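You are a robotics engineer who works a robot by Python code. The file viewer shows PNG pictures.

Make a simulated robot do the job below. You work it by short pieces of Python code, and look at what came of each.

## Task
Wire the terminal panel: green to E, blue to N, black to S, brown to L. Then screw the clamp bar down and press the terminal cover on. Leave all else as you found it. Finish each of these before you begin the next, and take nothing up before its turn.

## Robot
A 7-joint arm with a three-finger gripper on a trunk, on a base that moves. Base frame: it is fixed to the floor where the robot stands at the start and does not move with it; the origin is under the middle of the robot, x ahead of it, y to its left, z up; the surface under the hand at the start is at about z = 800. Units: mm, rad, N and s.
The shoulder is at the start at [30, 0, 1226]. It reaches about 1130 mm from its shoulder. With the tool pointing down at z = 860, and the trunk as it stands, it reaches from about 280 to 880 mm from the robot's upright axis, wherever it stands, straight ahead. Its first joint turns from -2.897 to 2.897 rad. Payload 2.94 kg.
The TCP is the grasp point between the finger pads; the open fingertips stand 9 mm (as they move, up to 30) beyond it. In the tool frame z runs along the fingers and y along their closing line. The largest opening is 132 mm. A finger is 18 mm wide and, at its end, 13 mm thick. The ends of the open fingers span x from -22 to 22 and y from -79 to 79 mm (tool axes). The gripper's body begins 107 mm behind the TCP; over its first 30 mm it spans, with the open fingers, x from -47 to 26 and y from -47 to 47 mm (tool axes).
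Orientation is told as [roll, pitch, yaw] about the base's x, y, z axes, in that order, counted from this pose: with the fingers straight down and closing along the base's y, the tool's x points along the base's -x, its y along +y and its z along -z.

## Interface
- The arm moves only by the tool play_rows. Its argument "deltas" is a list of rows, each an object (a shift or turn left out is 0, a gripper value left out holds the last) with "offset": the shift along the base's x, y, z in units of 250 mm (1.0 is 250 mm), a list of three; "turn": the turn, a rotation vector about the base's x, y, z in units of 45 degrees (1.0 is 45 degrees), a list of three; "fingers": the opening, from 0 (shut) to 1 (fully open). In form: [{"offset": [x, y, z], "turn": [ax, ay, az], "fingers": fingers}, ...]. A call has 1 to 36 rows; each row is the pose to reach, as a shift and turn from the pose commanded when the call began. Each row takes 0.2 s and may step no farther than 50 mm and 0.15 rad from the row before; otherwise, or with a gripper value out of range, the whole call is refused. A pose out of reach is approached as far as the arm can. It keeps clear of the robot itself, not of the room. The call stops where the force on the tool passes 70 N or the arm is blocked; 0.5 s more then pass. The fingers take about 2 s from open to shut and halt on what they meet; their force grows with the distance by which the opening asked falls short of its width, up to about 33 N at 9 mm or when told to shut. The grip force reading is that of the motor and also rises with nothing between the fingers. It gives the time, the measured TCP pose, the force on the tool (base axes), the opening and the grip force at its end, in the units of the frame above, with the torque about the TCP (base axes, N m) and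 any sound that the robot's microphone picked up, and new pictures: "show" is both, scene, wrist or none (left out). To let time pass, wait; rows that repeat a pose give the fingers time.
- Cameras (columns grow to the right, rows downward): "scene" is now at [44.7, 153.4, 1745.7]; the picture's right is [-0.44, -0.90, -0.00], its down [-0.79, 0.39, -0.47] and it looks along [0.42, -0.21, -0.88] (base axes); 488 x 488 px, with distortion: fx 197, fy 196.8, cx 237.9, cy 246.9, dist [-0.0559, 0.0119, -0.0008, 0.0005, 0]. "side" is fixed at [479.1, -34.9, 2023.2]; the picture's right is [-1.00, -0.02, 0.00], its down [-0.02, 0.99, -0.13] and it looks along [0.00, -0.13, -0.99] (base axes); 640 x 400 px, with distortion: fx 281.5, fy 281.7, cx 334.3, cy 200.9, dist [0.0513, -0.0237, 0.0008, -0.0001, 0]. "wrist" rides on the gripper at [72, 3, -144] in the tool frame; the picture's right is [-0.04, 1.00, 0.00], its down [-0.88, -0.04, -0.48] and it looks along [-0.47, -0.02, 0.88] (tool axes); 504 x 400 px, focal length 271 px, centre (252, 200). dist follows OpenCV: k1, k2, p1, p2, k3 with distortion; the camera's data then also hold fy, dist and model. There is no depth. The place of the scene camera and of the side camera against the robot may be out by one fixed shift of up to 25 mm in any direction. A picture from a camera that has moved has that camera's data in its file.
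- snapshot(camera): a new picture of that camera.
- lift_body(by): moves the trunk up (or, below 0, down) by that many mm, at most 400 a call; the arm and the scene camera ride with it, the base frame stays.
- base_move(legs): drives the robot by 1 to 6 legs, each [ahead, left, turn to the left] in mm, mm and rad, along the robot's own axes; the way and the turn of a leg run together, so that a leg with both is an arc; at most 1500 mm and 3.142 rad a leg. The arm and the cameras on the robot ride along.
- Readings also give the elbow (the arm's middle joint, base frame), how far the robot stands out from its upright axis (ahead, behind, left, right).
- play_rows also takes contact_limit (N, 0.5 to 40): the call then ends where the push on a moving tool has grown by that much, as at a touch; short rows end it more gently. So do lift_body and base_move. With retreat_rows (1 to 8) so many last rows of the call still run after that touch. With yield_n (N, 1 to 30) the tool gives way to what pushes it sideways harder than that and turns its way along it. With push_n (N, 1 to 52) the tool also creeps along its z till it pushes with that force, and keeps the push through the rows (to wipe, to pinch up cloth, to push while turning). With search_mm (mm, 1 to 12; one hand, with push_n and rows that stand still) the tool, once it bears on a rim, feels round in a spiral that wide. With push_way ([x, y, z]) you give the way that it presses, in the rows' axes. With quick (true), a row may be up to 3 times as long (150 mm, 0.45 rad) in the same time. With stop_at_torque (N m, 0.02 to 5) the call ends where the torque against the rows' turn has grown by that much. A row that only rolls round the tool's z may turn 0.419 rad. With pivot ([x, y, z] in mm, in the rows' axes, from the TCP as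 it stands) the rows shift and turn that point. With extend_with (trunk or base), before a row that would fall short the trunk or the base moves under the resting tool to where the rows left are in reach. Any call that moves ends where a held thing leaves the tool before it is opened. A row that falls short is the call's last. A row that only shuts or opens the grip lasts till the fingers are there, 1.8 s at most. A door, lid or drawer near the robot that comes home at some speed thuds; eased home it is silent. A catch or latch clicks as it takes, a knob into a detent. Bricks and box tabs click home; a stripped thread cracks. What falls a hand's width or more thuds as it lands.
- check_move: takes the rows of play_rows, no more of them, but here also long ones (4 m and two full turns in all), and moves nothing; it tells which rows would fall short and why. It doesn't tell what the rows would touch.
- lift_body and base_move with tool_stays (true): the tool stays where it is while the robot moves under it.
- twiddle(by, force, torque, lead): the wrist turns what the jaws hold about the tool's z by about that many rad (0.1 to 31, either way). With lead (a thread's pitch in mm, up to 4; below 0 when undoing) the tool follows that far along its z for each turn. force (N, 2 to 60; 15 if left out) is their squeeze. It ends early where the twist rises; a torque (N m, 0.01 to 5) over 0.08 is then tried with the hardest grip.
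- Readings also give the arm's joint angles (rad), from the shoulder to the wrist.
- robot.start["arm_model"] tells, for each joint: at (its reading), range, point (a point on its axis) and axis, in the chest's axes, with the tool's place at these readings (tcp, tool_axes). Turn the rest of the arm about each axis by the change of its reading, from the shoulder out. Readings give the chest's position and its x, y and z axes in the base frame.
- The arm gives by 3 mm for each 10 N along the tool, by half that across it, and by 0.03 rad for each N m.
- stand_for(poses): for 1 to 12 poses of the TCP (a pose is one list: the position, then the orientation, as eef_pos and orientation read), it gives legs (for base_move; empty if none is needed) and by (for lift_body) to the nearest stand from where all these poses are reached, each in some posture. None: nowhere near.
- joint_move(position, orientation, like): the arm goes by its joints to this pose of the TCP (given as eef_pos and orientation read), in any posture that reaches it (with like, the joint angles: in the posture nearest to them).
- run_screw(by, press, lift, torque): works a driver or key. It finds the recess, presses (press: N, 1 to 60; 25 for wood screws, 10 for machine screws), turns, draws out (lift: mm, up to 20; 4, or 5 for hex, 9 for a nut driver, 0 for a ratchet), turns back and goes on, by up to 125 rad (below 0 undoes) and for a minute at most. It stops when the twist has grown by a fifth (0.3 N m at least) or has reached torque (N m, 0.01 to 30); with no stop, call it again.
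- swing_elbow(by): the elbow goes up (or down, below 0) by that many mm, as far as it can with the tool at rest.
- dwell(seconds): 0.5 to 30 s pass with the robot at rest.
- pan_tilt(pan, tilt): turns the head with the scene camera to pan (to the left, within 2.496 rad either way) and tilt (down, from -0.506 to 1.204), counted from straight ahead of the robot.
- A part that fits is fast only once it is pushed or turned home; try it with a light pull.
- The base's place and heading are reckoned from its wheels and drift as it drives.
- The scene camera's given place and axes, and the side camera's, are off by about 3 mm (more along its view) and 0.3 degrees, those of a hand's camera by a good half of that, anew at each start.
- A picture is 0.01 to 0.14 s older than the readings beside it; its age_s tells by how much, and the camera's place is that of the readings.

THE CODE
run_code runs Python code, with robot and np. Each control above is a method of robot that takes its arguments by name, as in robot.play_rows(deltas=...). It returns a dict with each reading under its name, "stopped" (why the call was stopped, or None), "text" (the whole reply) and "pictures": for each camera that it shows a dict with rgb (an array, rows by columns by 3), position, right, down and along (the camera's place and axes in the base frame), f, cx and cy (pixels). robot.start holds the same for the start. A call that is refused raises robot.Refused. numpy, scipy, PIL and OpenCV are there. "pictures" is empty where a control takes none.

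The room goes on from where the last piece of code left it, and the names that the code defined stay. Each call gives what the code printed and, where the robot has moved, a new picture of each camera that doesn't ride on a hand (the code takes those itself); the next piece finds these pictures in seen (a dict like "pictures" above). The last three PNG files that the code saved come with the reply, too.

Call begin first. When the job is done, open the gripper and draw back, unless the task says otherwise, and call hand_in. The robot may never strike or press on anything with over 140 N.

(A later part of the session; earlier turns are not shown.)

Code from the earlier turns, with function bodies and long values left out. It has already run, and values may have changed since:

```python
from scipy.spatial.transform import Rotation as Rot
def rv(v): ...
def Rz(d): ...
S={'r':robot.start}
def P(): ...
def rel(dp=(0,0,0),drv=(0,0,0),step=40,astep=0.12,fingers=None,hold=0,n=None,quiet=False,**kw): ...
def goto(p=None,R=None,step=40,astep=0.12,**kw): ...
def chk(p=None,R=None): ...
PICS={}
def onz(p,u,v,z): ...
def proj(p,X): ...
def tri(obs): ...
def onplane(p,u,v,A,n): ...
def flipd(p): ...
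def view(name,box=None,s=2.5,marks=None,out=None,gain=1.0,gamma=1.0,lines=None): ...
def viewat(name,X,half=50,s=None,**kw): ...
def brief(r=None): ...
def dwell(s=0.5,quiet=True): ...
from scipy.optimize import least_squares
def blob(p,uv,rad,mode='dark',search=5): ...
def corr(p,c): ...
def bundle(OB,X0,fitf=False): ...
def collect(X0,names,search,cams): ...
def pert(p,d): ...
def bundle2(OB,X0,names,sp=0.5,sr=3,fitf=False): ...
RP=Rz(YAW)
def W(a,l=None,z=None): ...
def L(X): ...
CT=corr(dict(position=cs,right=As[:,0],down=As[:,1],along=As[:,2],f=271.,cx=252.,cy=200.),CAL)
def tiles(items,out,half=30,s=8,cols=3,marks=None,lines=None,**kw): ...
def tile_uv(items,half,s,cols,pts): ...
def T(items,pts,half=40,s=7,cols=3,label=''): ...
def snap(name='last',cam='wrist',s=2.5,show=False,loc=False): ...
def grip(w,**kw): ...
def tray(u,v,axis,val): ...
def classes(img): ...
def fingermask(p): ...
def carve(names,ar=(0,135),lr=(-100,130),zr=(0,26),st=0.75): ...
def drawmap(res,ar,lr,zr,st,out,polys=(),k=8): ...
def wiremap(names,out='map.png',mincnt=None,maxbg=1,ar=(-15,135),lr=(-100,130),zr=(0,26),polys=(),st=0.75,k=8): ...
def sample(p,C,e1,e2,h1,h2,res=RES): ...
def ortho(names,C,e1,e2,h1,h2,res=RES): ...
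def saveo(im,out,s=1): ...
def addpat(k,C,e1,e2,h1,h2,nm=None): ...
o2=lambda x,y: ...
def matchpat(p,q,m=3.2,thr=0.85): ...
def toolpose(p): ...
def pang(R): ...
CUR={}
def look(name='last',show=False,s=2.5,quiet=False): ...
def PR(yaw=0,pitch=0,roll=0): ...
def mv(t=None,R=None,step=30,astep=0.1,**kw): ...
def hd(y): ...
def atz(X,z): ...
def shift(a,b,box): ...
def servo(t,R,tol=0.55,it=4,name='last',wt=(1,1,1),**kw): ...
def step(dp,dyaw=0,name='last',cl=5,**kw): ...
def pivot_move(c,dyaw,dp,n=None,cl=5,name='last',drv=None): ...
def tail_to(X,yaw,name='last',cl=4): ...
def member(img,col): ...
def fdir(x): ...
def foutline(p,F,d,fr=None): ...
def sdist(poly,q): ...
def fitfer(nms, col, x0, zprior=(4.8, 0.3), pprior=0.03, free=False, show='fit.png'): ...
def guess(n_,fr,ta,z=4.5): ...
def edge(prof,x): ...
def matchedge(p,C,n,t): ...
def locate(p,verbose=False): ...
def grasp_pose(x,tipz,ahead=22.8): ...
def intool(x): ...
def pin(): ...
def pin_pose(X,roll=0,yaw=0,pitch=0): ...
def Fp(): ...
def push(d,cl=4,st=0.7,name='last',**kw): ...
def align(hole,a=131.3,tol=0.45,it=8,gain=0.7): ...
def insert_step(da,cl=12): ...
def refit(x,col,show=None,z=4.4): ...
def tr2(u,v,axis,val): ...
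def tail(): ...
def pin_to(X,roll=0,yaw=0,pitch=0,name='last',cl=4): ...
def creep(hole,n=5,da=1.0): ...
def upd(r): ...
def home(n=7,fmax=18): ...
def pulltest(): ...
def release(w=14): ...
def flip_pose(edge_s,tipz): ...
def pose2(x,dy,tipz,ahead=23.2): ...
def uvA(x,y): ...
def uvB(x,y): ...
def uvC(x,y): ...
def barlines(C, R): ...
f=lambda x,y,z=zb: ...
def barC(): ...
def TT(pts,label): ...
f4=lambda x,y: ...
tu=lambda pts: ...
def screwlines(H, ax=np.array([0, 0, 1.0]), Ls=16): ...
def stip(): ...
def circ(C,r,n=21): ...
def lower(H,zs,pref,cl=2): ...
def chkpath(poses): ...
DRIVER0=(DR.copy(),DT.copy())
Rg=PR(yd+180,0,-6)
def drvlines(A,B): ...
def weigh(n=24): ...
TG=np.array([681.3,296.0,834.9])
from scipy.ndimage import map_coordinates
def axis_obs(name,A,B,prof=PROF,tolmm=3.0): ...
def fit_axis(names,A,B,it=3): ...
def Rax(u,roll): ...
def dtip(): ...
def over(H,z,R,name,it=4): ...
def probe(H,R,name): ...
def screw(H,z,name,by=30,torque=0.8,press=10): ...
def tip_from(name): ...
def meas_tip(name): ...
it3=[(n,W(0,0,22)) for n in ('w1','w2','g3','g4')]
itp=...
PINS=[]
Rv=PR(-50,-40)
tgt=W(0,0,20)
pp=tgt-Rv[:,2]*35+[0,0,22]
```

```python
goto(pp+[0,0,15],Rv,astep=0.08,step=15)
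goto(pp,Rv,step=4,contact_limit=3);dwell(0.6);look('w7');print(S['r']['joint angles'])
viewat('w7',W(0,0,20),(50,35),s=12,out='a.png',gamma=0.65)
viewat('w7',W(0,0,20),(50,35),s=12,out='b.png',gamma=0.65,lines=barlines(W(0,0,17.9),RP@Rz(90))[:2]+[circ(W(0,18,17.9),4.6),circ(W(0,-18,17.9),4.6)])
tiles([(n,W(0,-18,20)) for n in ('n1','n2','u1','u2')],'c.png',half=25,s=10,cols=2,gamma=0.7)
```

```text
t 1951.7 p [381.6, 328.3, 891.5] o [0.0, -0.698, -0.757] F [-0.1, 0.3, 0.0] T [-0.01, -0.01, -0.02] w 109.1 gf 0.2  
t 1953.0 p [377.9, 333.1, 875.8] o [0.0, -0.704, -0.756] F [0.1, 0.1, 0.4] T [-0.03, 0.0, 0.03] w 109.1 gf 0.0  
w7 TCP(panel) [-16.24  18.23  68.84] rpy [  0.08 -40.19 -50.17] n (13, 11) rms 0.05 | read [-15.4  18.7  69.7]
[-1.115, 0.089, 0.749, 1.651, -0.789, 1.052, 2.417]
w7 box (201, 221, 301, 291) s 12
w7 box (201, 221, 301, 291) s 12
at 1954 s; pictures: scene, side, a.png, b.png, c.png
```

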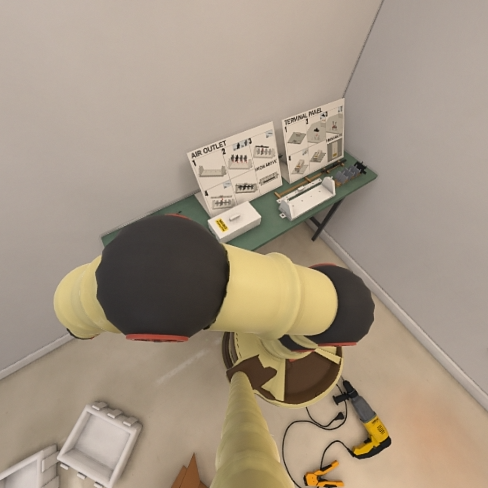

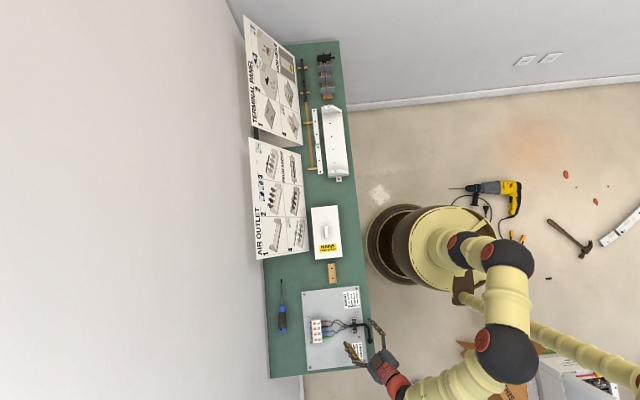

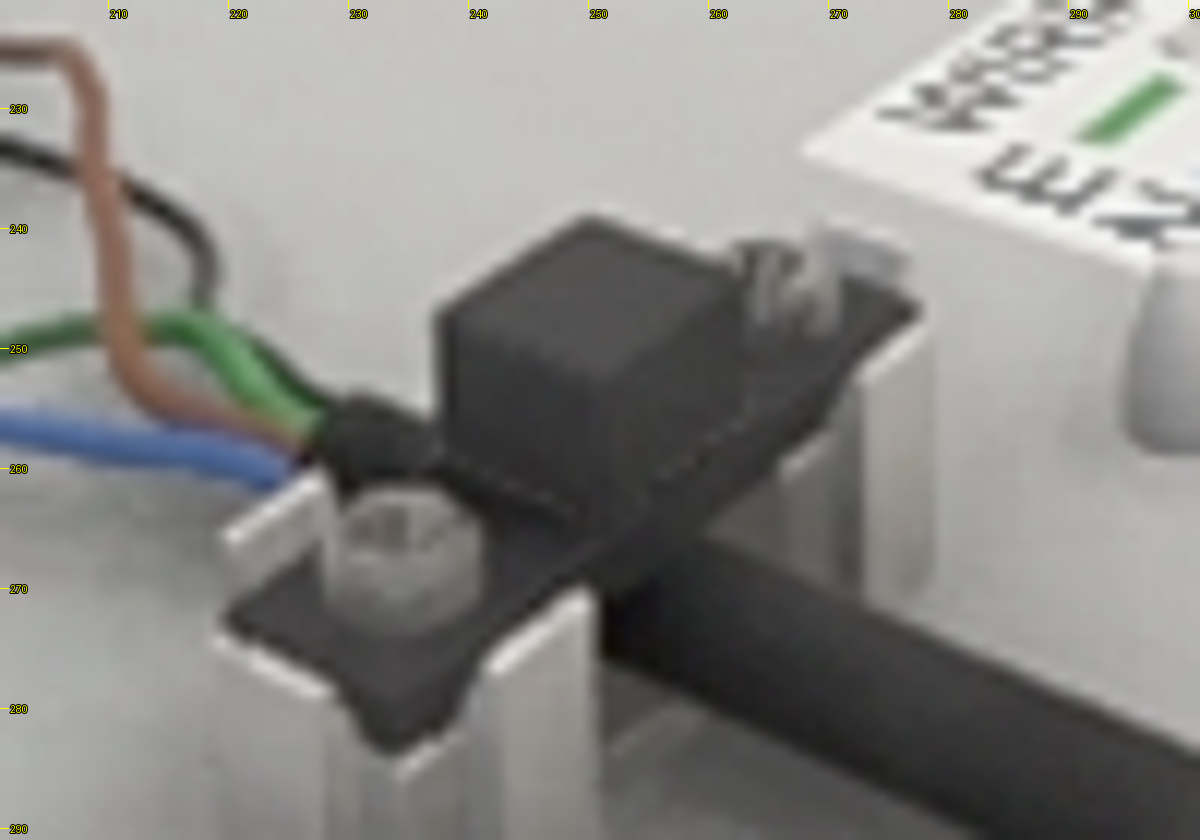

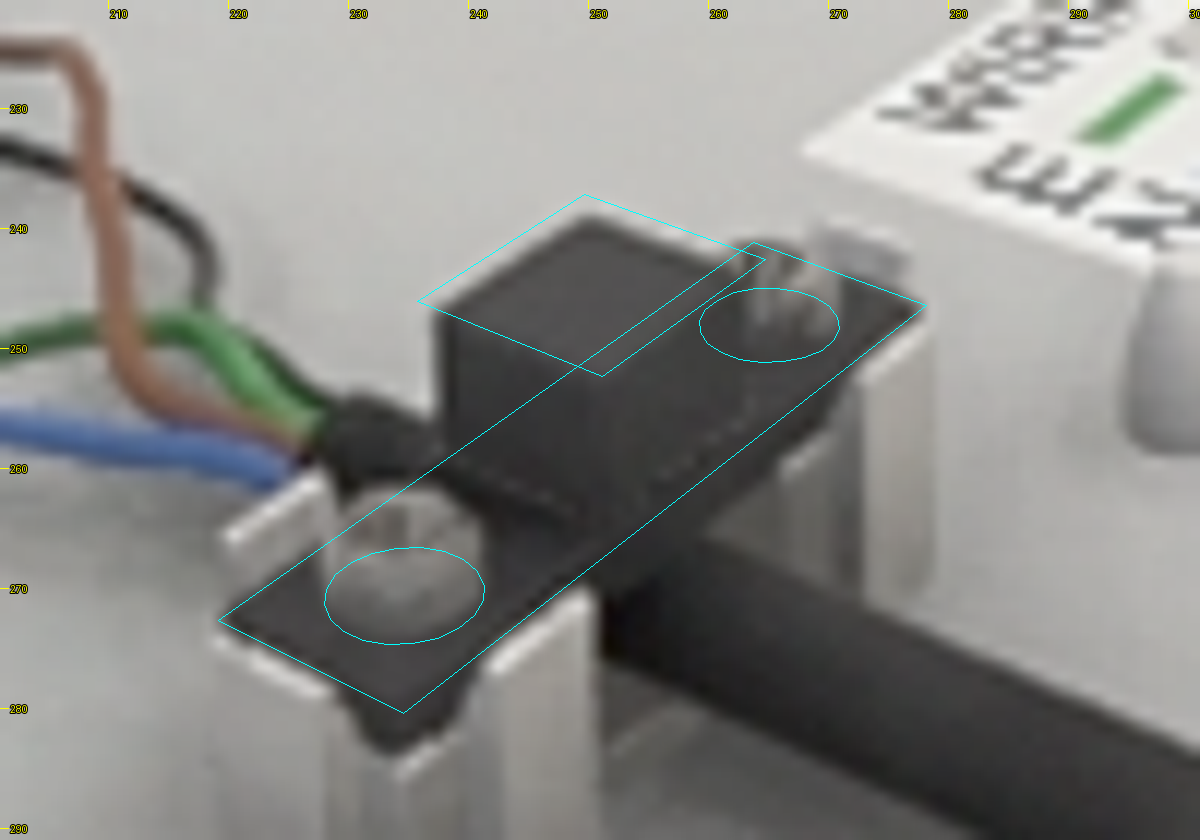

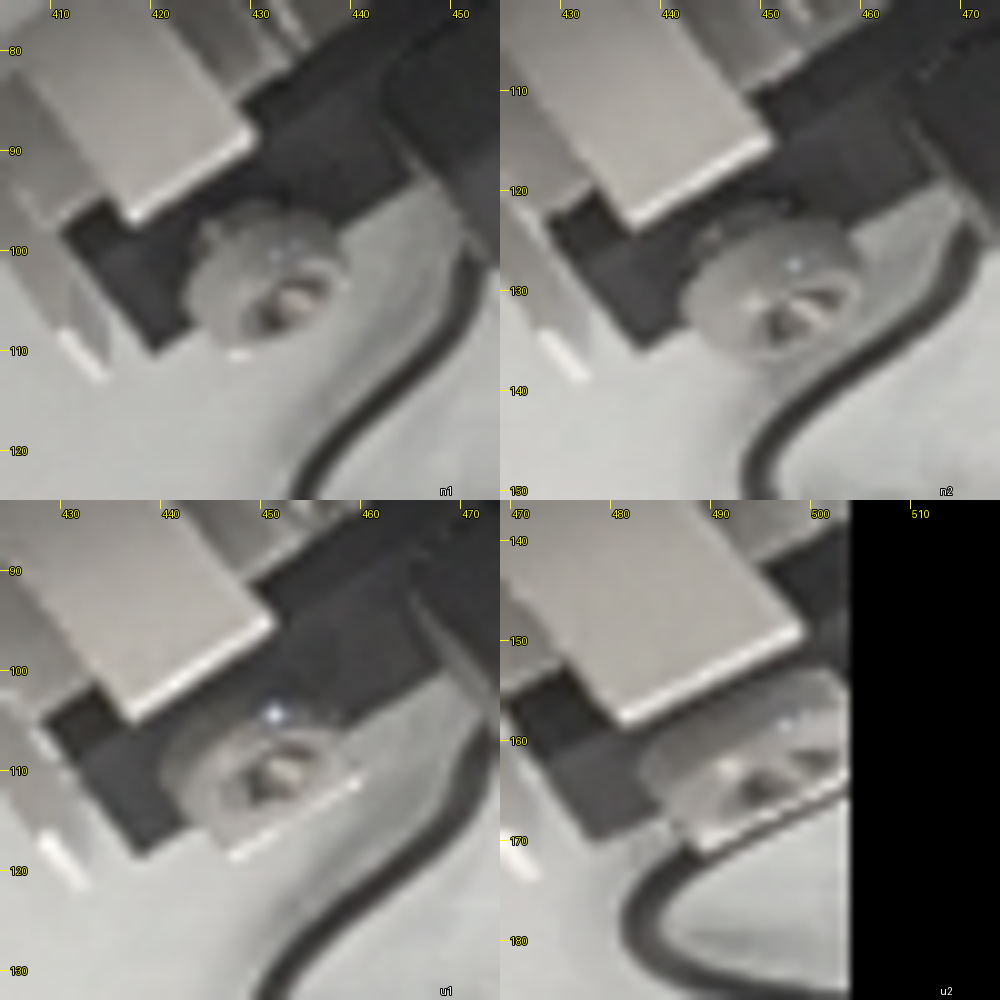

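```python
goto(pp+[0,0,40],Rv,step=15)
goto(W(0,-60,130),PR(0),astep=0.08,step=25)
grip(132)
goto(W(60,-290,135),PR(0),step=30);dwell(0.6);look('x1',show=True)
goto(W(50,-385,135),PR(0),step=30);dwell(0.6);look('x2',show=True)
print(S['r']['joint angles'])
```

```text
t 1954.7 p [380.6, 332.2, 912.1] o [0.002, -0.698, -0.754] F [-0.3, 0.2, 0.2] T [0.0, -0.01, -0.02] w 109.1 gf 0.0  
t 1958.0 p [400.8, 257.1, 937.6] o [0.002, 0.002, 0.122] F [0.5, 0.0, 0.4] T [0.01, -0.01, 0.02] w 109.1 gf 0.0  
t 1958.9 p [401.5, 257.6, 937.9] o [0.002, 0.003, 0.122] F [0.1, 0.1, 0.3] T [0.01, 0.0, 0.02] w 131.6 gf 0.0  [('mean force', [-0.04, -0.01, -0.04])]
t 1961.1 p [488.1, 33.3, 942.7] o [-0.001, 0.0, 0.112] F [-0.4, 0.8, 0.6] T [-0.01, -0.01, 0.02] w 131.4 gf 0.1  
x1 TCP(panel) [  58.06 -293.21  135.64] rpy [-0.1   0.09 -0.28] n (17, 3) rms 0.04 | read [  57.9 -291.7  135.7]
t 1963.0 p [490.0, -60.4, 941.9] o [0.002, -0.003, 0.124] F [-0.4, 0.5, 0.1] T [0.0, 0.0, 0.02] w 131.4 gf 0.0  
x2 TCP(panel) [  48.97 -384.98  136.8 ] rpy [ 0.03 -0.11  0.22] n 0 rms 0.00 | read [  49.2 -384.9  135.9]
[0.131, -0.065, 0.515, 1.834, 0.0, 0.853, -0.255]
at 1964 s; pictures: scene, side, x1.png, x2.png
```

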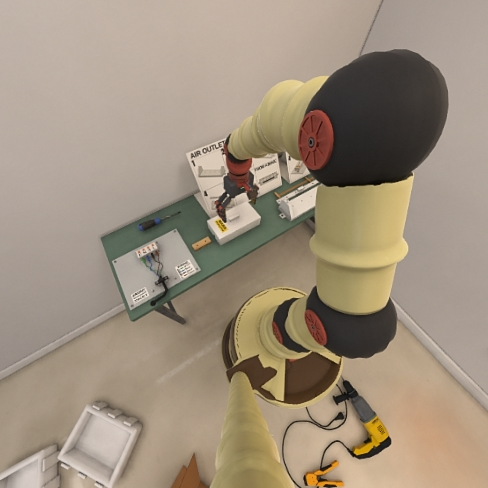

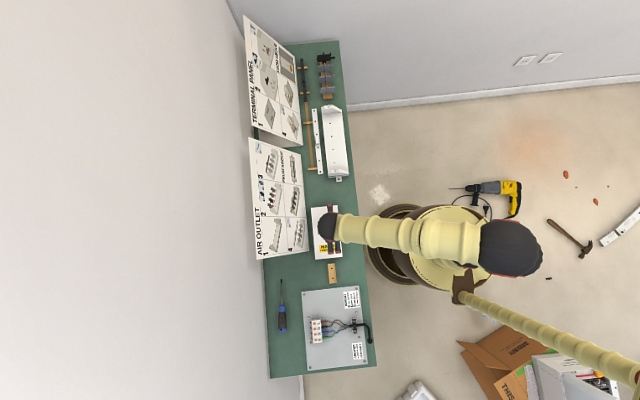

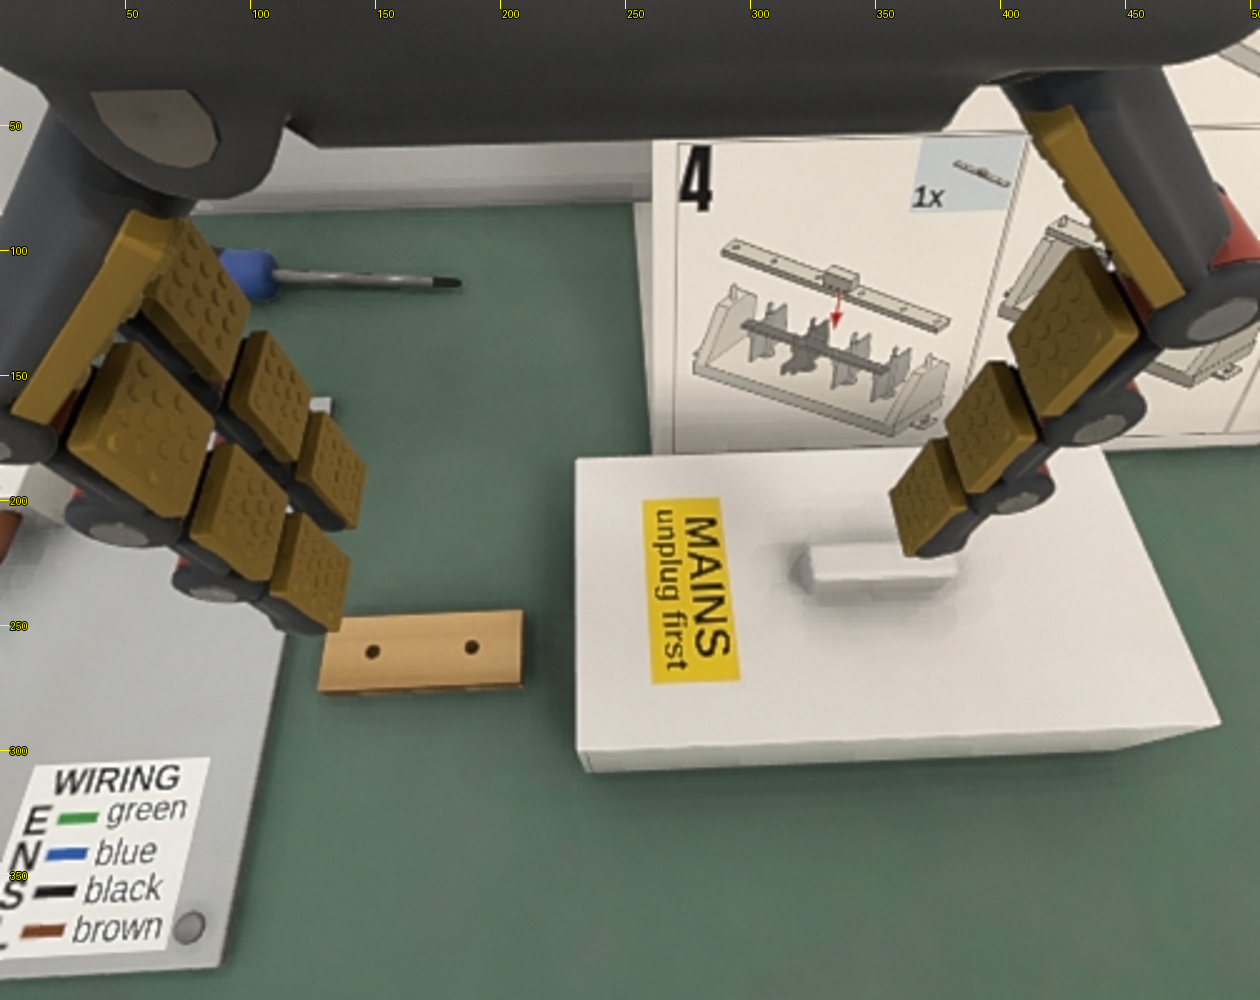

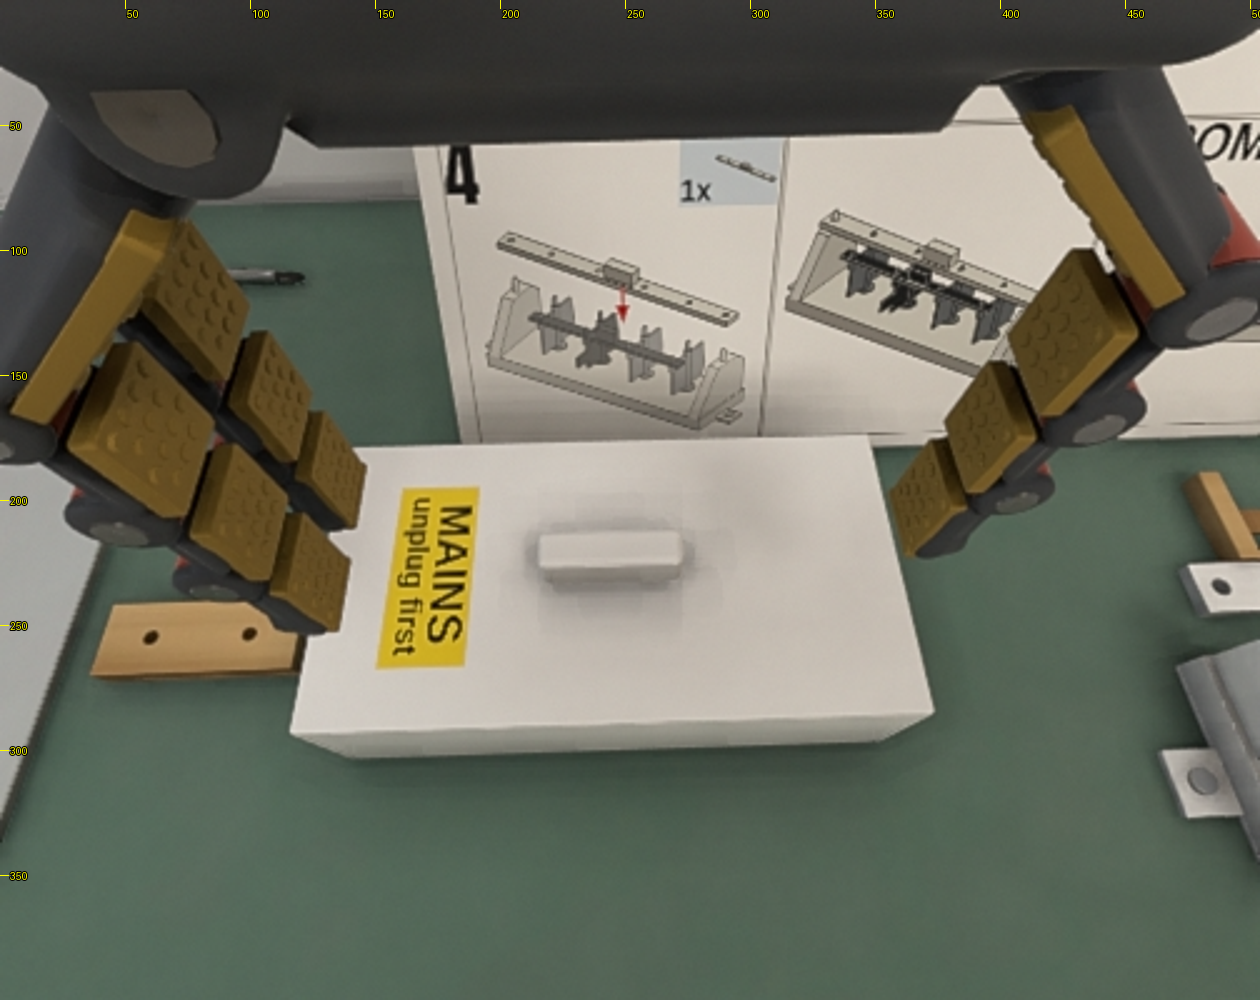

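```python
k=2.5
cp={'NL':((576,749),(290,731)),'NR':((1221,723),(935,711)),'FR':((1101,448),(868,435)),'NLb':((587,772),(352,758)),'NRb':((1116,749),(881,740)),'ribNL':((812,580),(539,569)),'ribFL':((808,544),(541,533)),'ribNR':((958,574),(683,565))}
for nm,(a,b) in cp.items():
    X,res=tri([('x1',a[0]/k,a[1]/k),('x2',b[0]/k,b[1]/k)]);print(nm,L(X).round(1),res)
grip(40)
goto(W(74,-378,135),PR(-90),astep=0.1);dwell(0.6);look('x3',show=True)
print(S['r']['joint angles'])
```

```text
NL [  20.2 -275.2   51.5] [[0.0, -0.1], [-0.1, 0.1]]
NR [  19.1 -484.9   48.9] [[-0.1, -0.2], [0.0, 0.1]]
FR [ 124.2 -483.    53.2] [[0.2, -1.3], [-0.2, 1.3]]
NLb [  19.6 -275.8   -2.6] [[0.0, 0.0], [-0.0, -0.1]]
NRb [  18.8 -484.5   -4.5] [[-0.0, -0.0], [-0.0, -0.0]]
ribNL [  68.  -355.4   65.1] [[-0.0, 0.2], [-0.0, -0.3]]
ribFL [  80.7 -355.9   66.5] [[-0.0, 0.1], [-0.0, -0.1]]
ribNR [  67.4 -404.3   66.1] [[-0.0, 0.4], [-0.0, -0.4]]
t 1965.3 p [490.5, -59.9, 941.4] o [-0.001, -0.002, 0.122] F [0.3, 0.6, 0.2] T [-0.03, 0.01, -0.02] w 39.5 gf 0.0  [('mean force', [-0.08, 0.15, -0.02])]
t 1968.9 p [515.1, -50.5, 939.8] o [0.002, 0.004, -1.453] F [0.1, 0.1, -0.1] T [0.04, 0.01, -0.03] w 39.5 gf 0.1  
x3 TCP(panel) [  75.81 -377.5   133.56] rpy [  0.1    0.23 -90.06] n 0 rms 0.00 | read [  75.4 -378.4  133.9]
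[0.108, -0.012, 0.508, 1.777, 0.005, 0.864, 1.34]
at 1969 s; pictures: scene, side, x3.png
```

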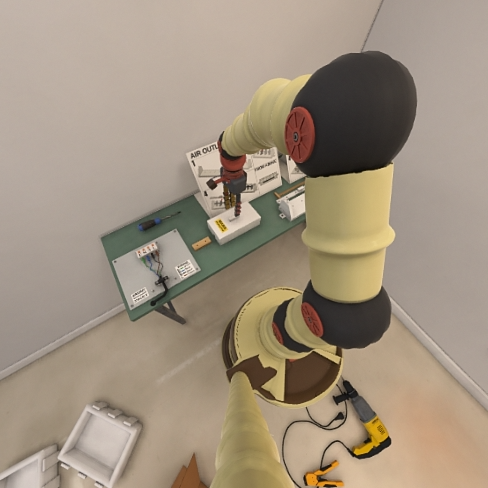

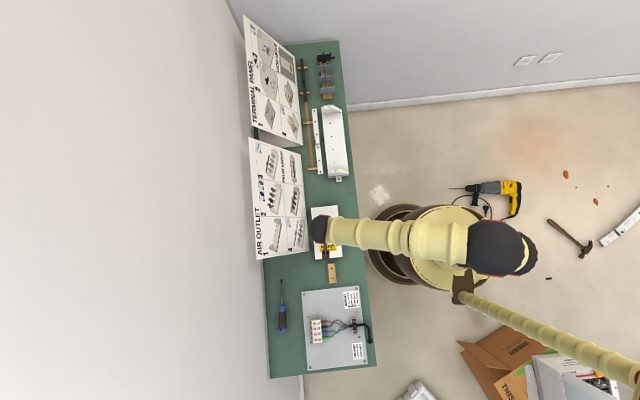

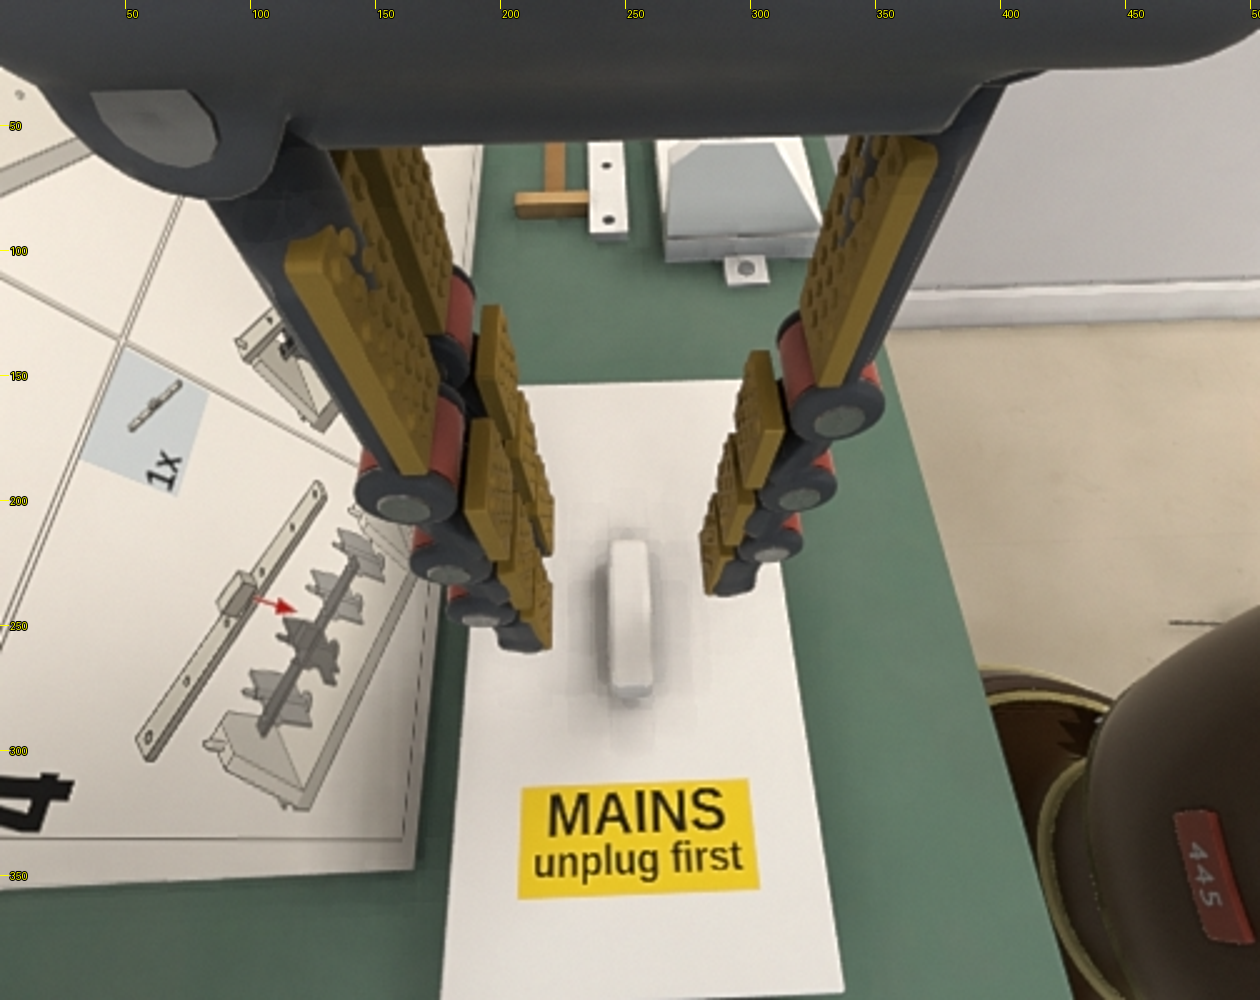

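```python
def edge_pt(p,X,t,n,half=3.0,chan=None):
    img=p['rgb'].astype(float);ts=np.arange(-half,half+.01,0.1);acc=0
    for ds in (-2,-1,0,1,2):
        uv=proj(p,X+t*ds+ts[:,None]*n)
        if uv.min()<2 or uv[:,1].max()>398 or uv[:,0].max()>502: return None
        acc=acc+np.stack([map_coordinates(img[...,c],[uv[:,1]-0.5,uv[:,0]-0.5],order=1) for c in range(3)],1)/5
    a,b=acc[:6].mean(0),acc[-6:].mean(0)   # inside, outside
    if chan=='label':
        if not(a[0]-a[2]>90 and b.min()>150 and b[0]-b[2]<30): return None
    else:
        if not(a.min()>150 and a[0]-a[2]<30 and b[1]-b[0]>8 and b.mean()<140): return None
    g=np.linalg.norm(np.gradient(acc,axis=0),axis=1);g=np.convolve(g,np.hanning(11),'same');i=np.argmax(g)
    if i<6 or i>len(ts)-7: return None
    w=g[max(0,i-10):i+11]**3;return X+n*((w*ts[max(0,i-10):i+11]).sum()/w.sum())
# cover frame: origin centre of top, x toward notch end, z up
def rect(x0,x1,y0,y1,z,N):
    o=[]
    for f in np.linspace(0.1,0.9,N):
        o+=[('x1',np.array([x1,y0+(y1-y0)*f,z]),[0,1,0],[1,0,0]),('x0',np.array([x0,y0+(y1-y0)*f,z]),[0,1,0],[-1,0,0]),('y1',np.array([x0+(x1-x0)*f,y1,z]),[1,0,0],[0,1,0]),('y0',np.array([x0+(x1-x0)*f,y0,z]),[1,0,0],[0,-1,0])]
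    return [(a,b,np.array(c,float),np.array(d,float)) for a,b,c,d in o]
def cover_feats(g):
    Lh,Wh,H,lx0,lx1,ly0,ly1=g
    return [('top',)+r for r in rect(-Lh,Lh,-Wh,Wh,0,12)]+[('bot',)+r for r in rect(-Lh,Lh,-Wh,Wh,-H,12)]+[('label',)+r for r in rect(lx0,lx1,ly0,ly1,0,6)]
def cover_obs(p,C,Rc,g,half):
    o=[]
    for j,(kind,side,X,t,n) in enumerate(cover_feats(g)):
        if kind!='label':
            facing=((p['position']-(C+Rc@X))@(Rc@n))
            if (kind=='top' and facing>-8) or (kind=='bot' and facing<8): continue
        e=edge_pt(p,C+Rc@X,Rc@t,Rc@n,half,'label' if kind=='label' else None)
        if e is not None: o.append((j,proj(p,e)))
    return o
def line_res(p,C,Rc,F,obs):
    X=np.array([C+Rc@F[j][2] for j,_ in obs]);Tt=np.array([Rc@F[j][3] for j,_ in obs]);uv=np.array([o[1] for o in obs])
    A_=np.atleast_2d(proj(p,X));B_=np.atleast_2d(proj(p,X+Tt))-A_;B_/=np.linalg.norm(B_,axis=1)[:,None];E=uv-A_
    return E[:,0]*B_[:,1]-E[:,1]*B_[:,0]
p=PICS['x3'];zt=800+56.5
print([L(onz(p,u/2.5,v/2.5,zt)).round(1) for u,v in ((522,788),(748,778),(760,888),(517,899),(844,992))])
p=PICS['x1'];print([L(onz(p,u/2.5,v/2.5,zt)).round(1) for u,v in ((642,499),(719,497),(741,680),(652,684),(576,459),(576,749),(1221,723),(1101,448))])
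```

```text
[array([ 110.5, -328.5,   50.4]), array([  40.9, -328.4,   50.4]), array([  41.1, -299. ,   50.4]), array([ 110.9, -299.2,   50.4]), array([  21.6, -273.7,   50.4])]
[array([ 109.5, -301. ,   50.4]), array([ 109.1, -330.4,   50.4]), array([  39.6, -330.2,   50.4]), array([  39.6, -300.5,   50.4]), array([ 128.6, -276.1,   50.4]), array([  20.3, -275.2,   50.4]), array([  18.7, -483.7,   50.4]), array([ 124.4, -484.7,   50.4])]
at 1969 s; pictures: none, as the robot has not moved
```

```python
ims=['x1','x2','x3','t6','q1','q12','b1','s1','s2','s3','s4','q17','m2']
xc=np.array([74.0,-380.2,89.6]);g=np.array([104.7,54.4,56.0,50,80,-35,35]);D={n:np.zeros(6) for n in ims}
def cpose(xc,g): return W(xc[0],xc[1],g[2]-6.1),RP@Rz(xc[2])
for it_,half in enumerate((4.0,2.5,2.0)):
    C,Rc=cpose(xc,g);OB={n:cover_obs(pert(PICS[n],D[n]),C,Rc,g,half) for n in ims};use=[n for n in ims if len(OB[n])>=5]
    def f(x):
        g_=x[3:10];C,Rc=cpose(x[:3],g_);F=cover_feats(g_);r=[]
        for i,n in enumerate(use):
            d=x[10+6*i:16+6*i];nn=PICS[n]['n'];good=(nn!=0 and nn[0]>=10)
            r+=[line_res(pert(PICS[n],d),C,Rc,F,OB[n])/0.2,d/(np.array([.7,.7,.7,2.5,2.5,2.5])*(0.35 if good else 1.3))]
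        return np.concatenate(r)
    s=least_squares(f,np.r_[xc,g,np.concatenate([D[n] for n in use])],loss='soft_l1',f_scale=1.5,max_nfev=15)
    xc,g=s.x[:3],s.x[3:10]
    for i,n in enumerate(use): D[n]=s.x[10+6*i:16+6*i]
    print(xc.round(2),g.round(2),{n:len(OB[n]) for n in ims},np.median(np.abs(s.fun)).round(2))
def coverlines(C,Rc,g,rib=True):
    Lh,Wh,H,lx0,lx1,ly0,ly1=g;q=lambda x0,x1,y0,y1,z:np.array([C+Rc@np.array(v) for v in ((x0,y0,z),(x1,y0,z),(x1,y1,z),(x0,y1,z),(x0,y0,z))])
    return [q(-Lh,Lh,-Wh,Wh,0),q(lx0,lx1,ly0,ly1,0),q(-25,25,-7,7,16)]
C,Rc=cpose(xc,g)
view(pert(PICS['x3'],D['x3']),(150,120,360,400),3.5,out='a.png',lines=coverlines(C,Rc,g))
view(PICS['s4'],(330,130,504,330),5,out='b.png',lines=coverlines(C,Rc,g))
view(PICS['u1'],(140,240,320,340),6,out='c.png',lines=coverlines(C,Rc,g))
```

```text
[  73.94 -379.84   89.76] [104.54  54.63  56.28  49.86  79.28 -34.92  34.56] {'x1': 47, 'x2': 34, 'x3': 42, 't6': 29, 'q1': 26, 'q12': 22, 'b1': 24, 's1': 21, 's2': 17, 's3': 18, 's4': 22, 'q17': 20, 'm2': 23} 0.38
[  73.88 -379.81   89.73] [104.5   54.6   56.33  49.76  79.28 -34.89  34.57] {'x1': 47, 'x2': 32, 'x3': 45, 't6': 23, 'q1': 15, 'q12': 23, 'b1': 23, 's1': 20, 's2': 18, 's3': 15, 's4': 16, 'q17': 24, 'm2': 23} 0.28
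[  73.92 -379.95   89.71] [104.6   54.67  56.21  49.74  79.37 -34.92  34.62] {'x1': 45, 'x2': 34, 'x3': 45, 't6': 24, 'q1': 3, 'q12': 19, 'b1': 26, 's1': 23, 's2': 21, 's3': 17, 's4': 11, 'q17': 16, 'm2': 23} 0.24
at 1969 s; pictures: a.png, b.png, c.png
```

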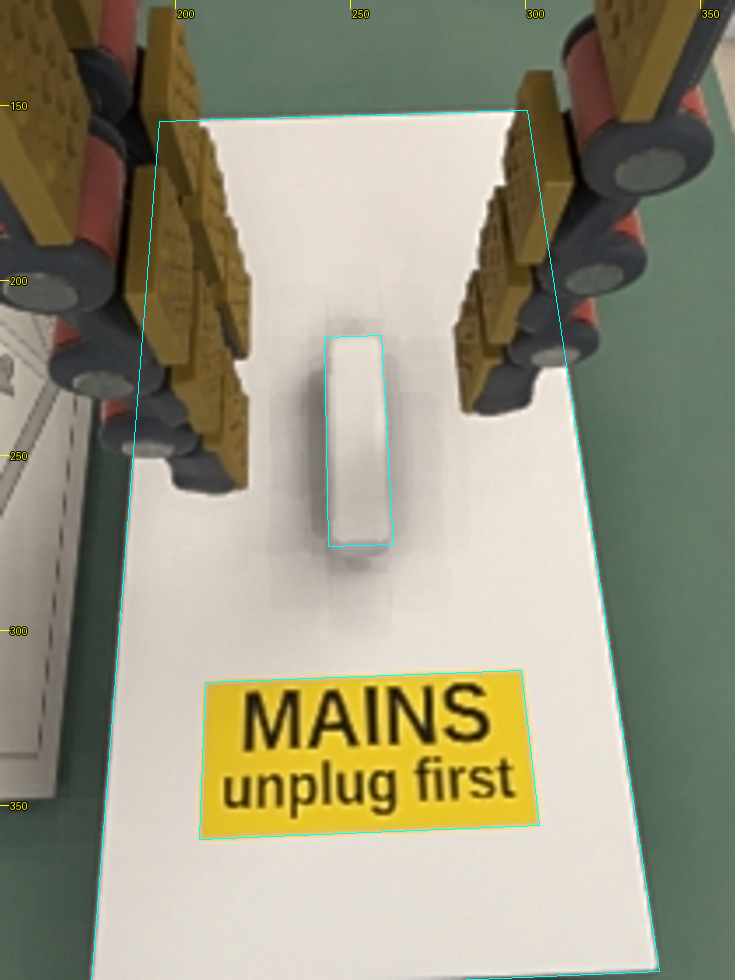

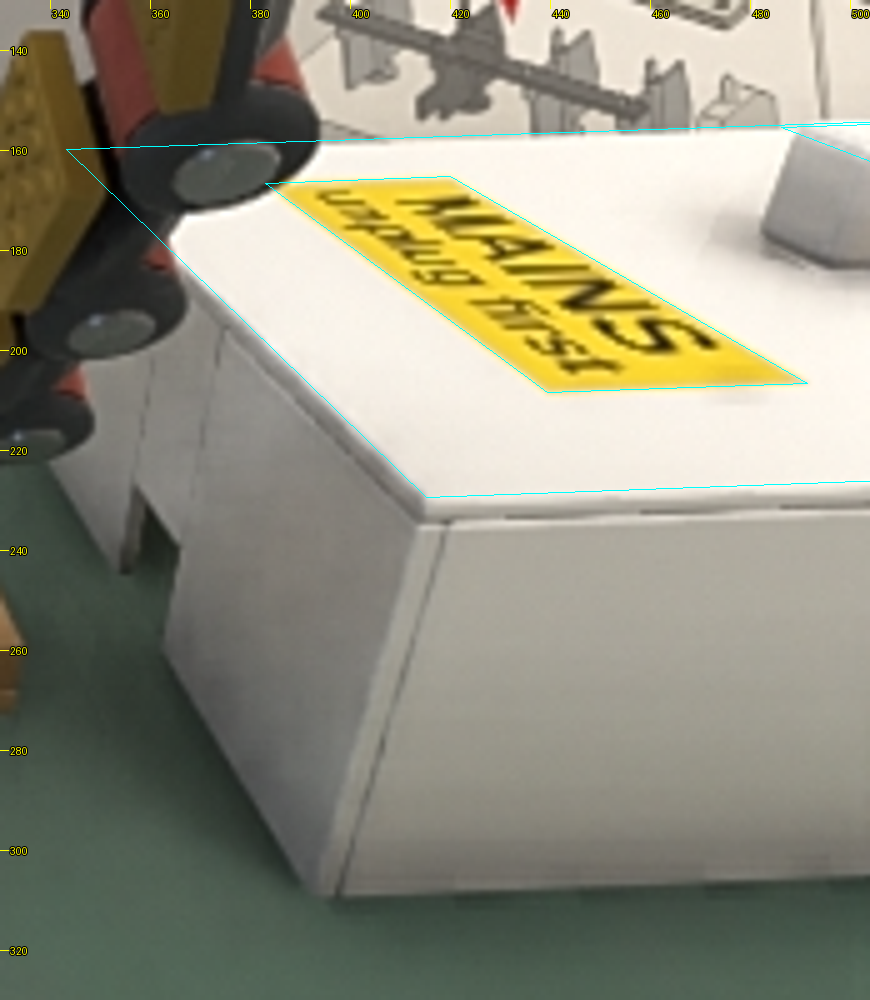

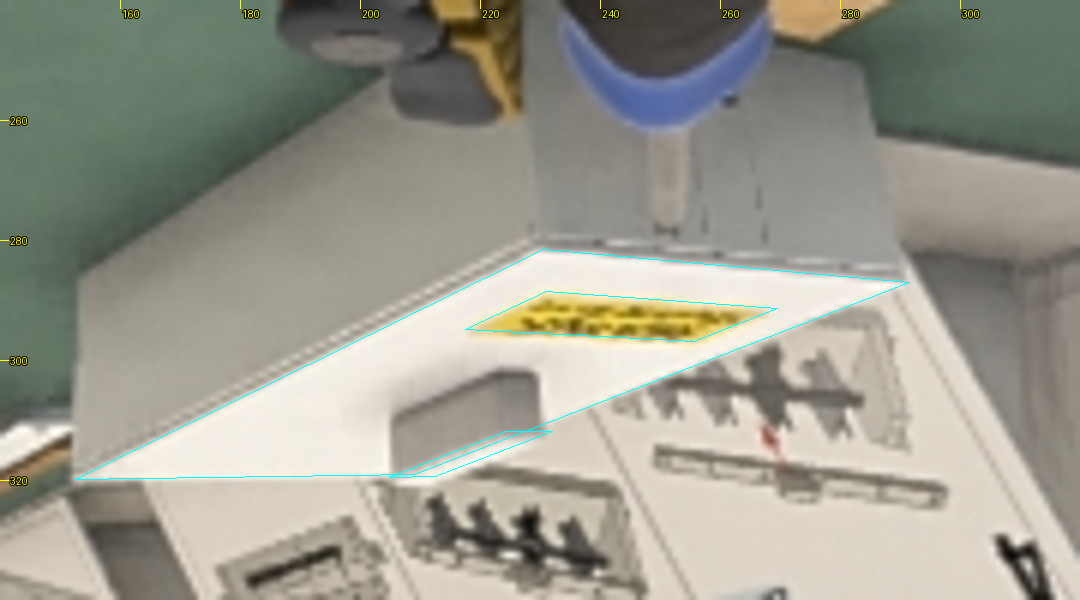

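```python
GC=g.copy()
def fit_cover_tool(name,Ct,Rt_,sig=(3,3,3,2,2,2),verbose=True):
    # cover pose in the tool frame from one wrist picture
    p=dict(CT,rgb=PICS[name]['rgb']);F=cover_feats(GC);x=np.zeros(6)
    def pose(x): return Ct+x[:3],rv(np.radians(x[3:]))@Rt_
    for half in (4.0,2.5):
        C,Rc=pose(x);ob=cover_obs2(p,C,Rc,half)
        def f(x):
            C,Rc=pose(x);return np.r_[line_res(p,C,Rc,F,ob)/0.2,x/np.array(sig)]
        s=least_squares(f,x,loss='soft_l1',f_scale=1.5);x=s.x
    C,Rc=pose(x)
    if verbose: print(name,'cover in tool',C.round(2),'tilt/yaw',np.degrees(Rot.from_matrix(Rc@np.diag([1,-1,-1.])).as_rotvec()).round(2),len(ob),np.median(np.abs(s.fun[:-6])*0.2).round(2))
    return C,Rc
def cover_obs2(p,C,Rc,half): return cover_obs(p,C,Rc,GC,half)
Cc,Rcc=cpose(xc,GC);Rcg=PR(xc[2]-180)
grip(26)
goto(Cc+[0,0,55],Rcg,step=8,contact_limit=3);dwell(0.6);look('x4')
Ct,Rt_=fit_cover_tool('x4',(Cc-CUR['t'])@CUR['R'],CUR['R'].T@Rcc,sig=(3,3,2,0.4,0.4,1))
dp=CUR['R']@(Ct-np.array([0,0,30.2]));print(dp)
r=rel(dp,step=2.5,contact_limit=3);dwell(0.6);look('x5')
Ct,Rt_=fit_cover_tool('x5',np.array([0,0,30.2]),Rt_,sig=(3,3,2,0.4,0.4,1))
view(dict(CT,rgb=PICS['x5']['rgb']),(120,90,390,400),3.2,out='a.png',lines=coverlines(Ct,Rt_,GC))
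```

```text
t 1970.2 p [514.2, -50.8, 940.9] o [0.002, 0.002, -1.451] F [-0.2, 1.0, 0.2] T [-0.02, -0.03, 0.01] w 25.5 gf 0.2  [('mean force', [-0.26, 0.34, 0.07])]
t 1971.8 p [514.7, -52.1, 911.0] o [-0.003, 0.002, -1.46] F [-0.5, 0.1, 0.1] T [0.03, -0.01, -0.01] w 25.5 gf 0.1  
x4 TCP(panel) [  75.48 -379.91  105.59] rpy [-8.000e-02  6.000e-02 -9.056e+01] n 0 rms 0.00 | read [  74.4 -379.7  105.2]
x4 cover in tool [ 1.1  -0.19 54.38] tilt/yaw [-0.27 -0.1  -0.22] 45 0.06
[ -0.34977243   1.08873821 -24.18172963]
t 1974.8 p [515.3, -50.1, 886.1] o [-0.003, 0.002, -1.46] F [0.4, -0.9, 0.3] T [0.01, 0.0, 0.0] w 25.5 gf 0.1  
x5 TCP(panel) [  76.86 -375.67   80.21] rpy [ 2.000e-02  1.100e-01 -9.046e+01] n 0 rms 0.00 | read [  75.4 -377.8   80.2]
x5 cover in tool [-1.47 -1.49 29.97] tilt/yaw [-0.34 -0.09 -0.18] 47 0.07
at 1975 s; pictures: scene, side, a.png
```

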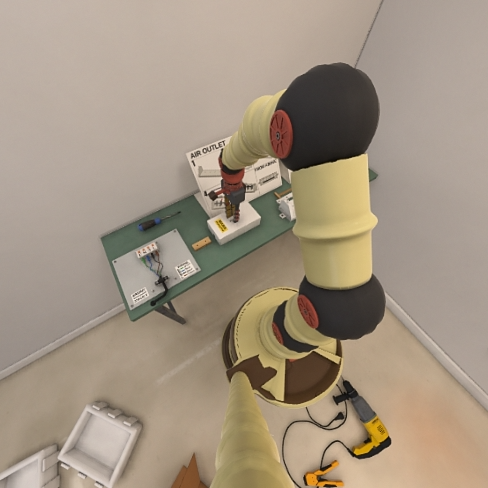

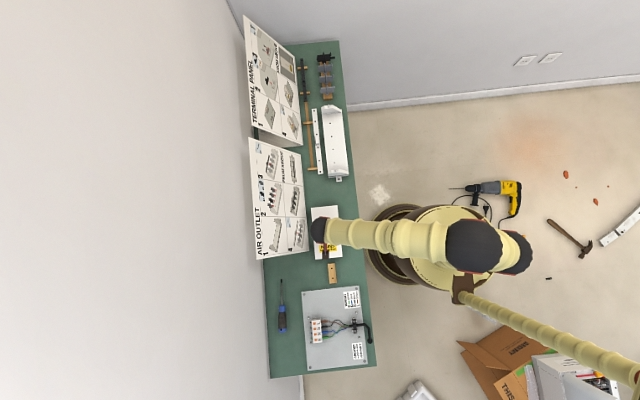

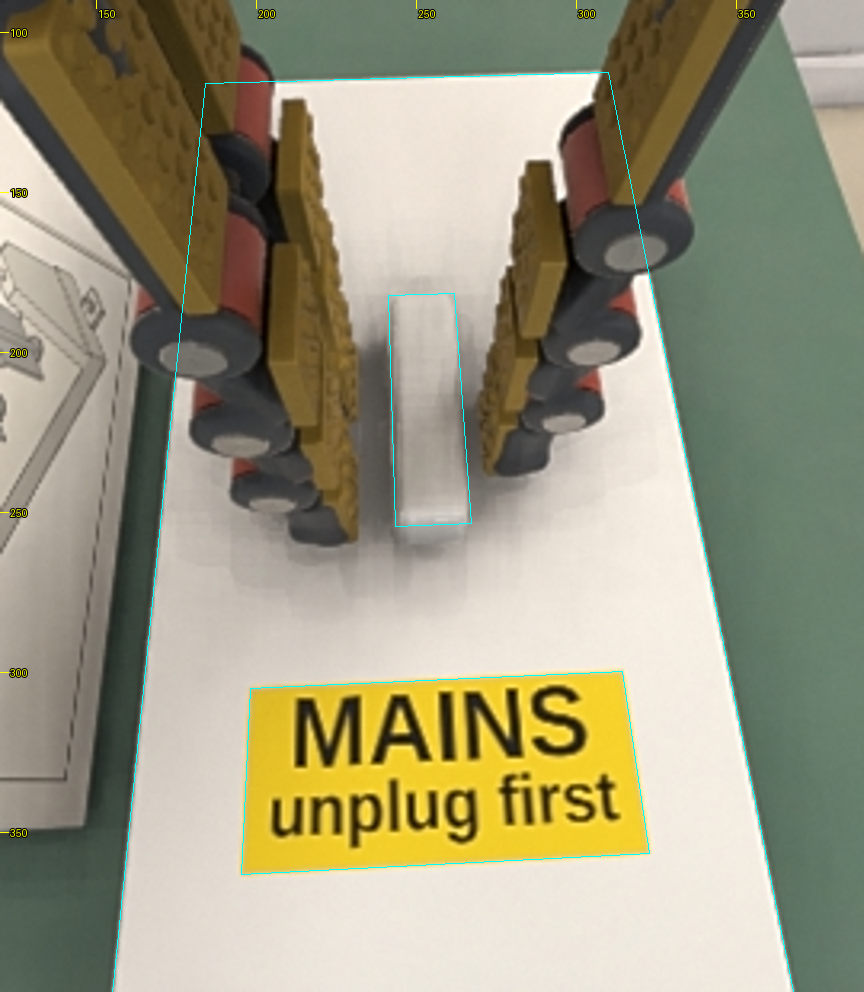

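```python
rel(CUR['R']@np.array([-1.0,-1.2,0]),step=1,contact_limit=3,quiet=True)
grip(18);upd(robot.play_rows(deltas=[{'fingers':w/132.2} for w in (14,11,8,5,3,3)]));brief();dwell(0.6,False);look('x6',quiet=True)
Ct,Rt_=fit_cover_tool('x6',np.array([0,0,30.]),Rt_,sig=(3,3,2,1,1,1))
rel([0,0,15],step=2.5,contact_limit=10);dwell(1.0,False);look('x7',quiet=True)
Ct,Rt_=fit_cover_tool('x7',Ct,Rt_,sig=(3,3,2,2,2,2))
view(dict(CT,rgb=PICS['x7']['rgb']),(120,90,390,400),3.2,out='a.png',lines=coverlines(Ct,Rt_,GC))
```

```text
t 1977.0 p [514.8, -52.0, 887.1] o [-0.003, 0.002, -1.46] F [0.2, -0.3, 1.0] T [-0.01, 0.01, 0.02] w 17.7 gf 0.1  [('mean force', [-0.15, -0.14, 0.08])]
t 1979.2 p [515.5, -52.1, 886.9] o [-0.001, -0.002, -1.461] F [0.5, -0.5, 0.2] T [-0.02, 0.03, 0.04] w 13.9 gf 32.8  [('mean force', [0.05, 0.01, -0.1])]
t 1979.8 p [515.5, -52.1, 886.9] o [-0.001, -0.002, -1.461] F [0.1, 0.6, -1.0] T [0.01, -0.02, -0.01] w 13.9 gf 32.8  [('mean force', [-0.26, -0.01, 0.1])]
x6 cover in tool [ 0.66 -0.23 29.72] tilt/yaw [-0.4   0.02 -0.06] 45 0.07
t 1981.4 p [514.6, -52.2, 901.8] o [-0.001, -0.002, -1.461] F [0.3, -0.5, -1.6] T [-0.01, -0.03, 0.02] w 13.9 gf 33.3  
t 1982.4 p [514.6, -52.2, 901.5] o [-0.001, -0.002, -1.461] F [-0.3, -0.1, -0.6] T [0.03, 0.0, 0.0] w 13.9 gf 32.9  [('mean force', [-0.19, -0.16, -1.07])]
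x7 cover in tool [ 0.66 -0.18 29.74] tilt/yaw [-0.28  0.04 -0.07] 45 0.07
at 1982 s; pictures: scene, side, a.png
```

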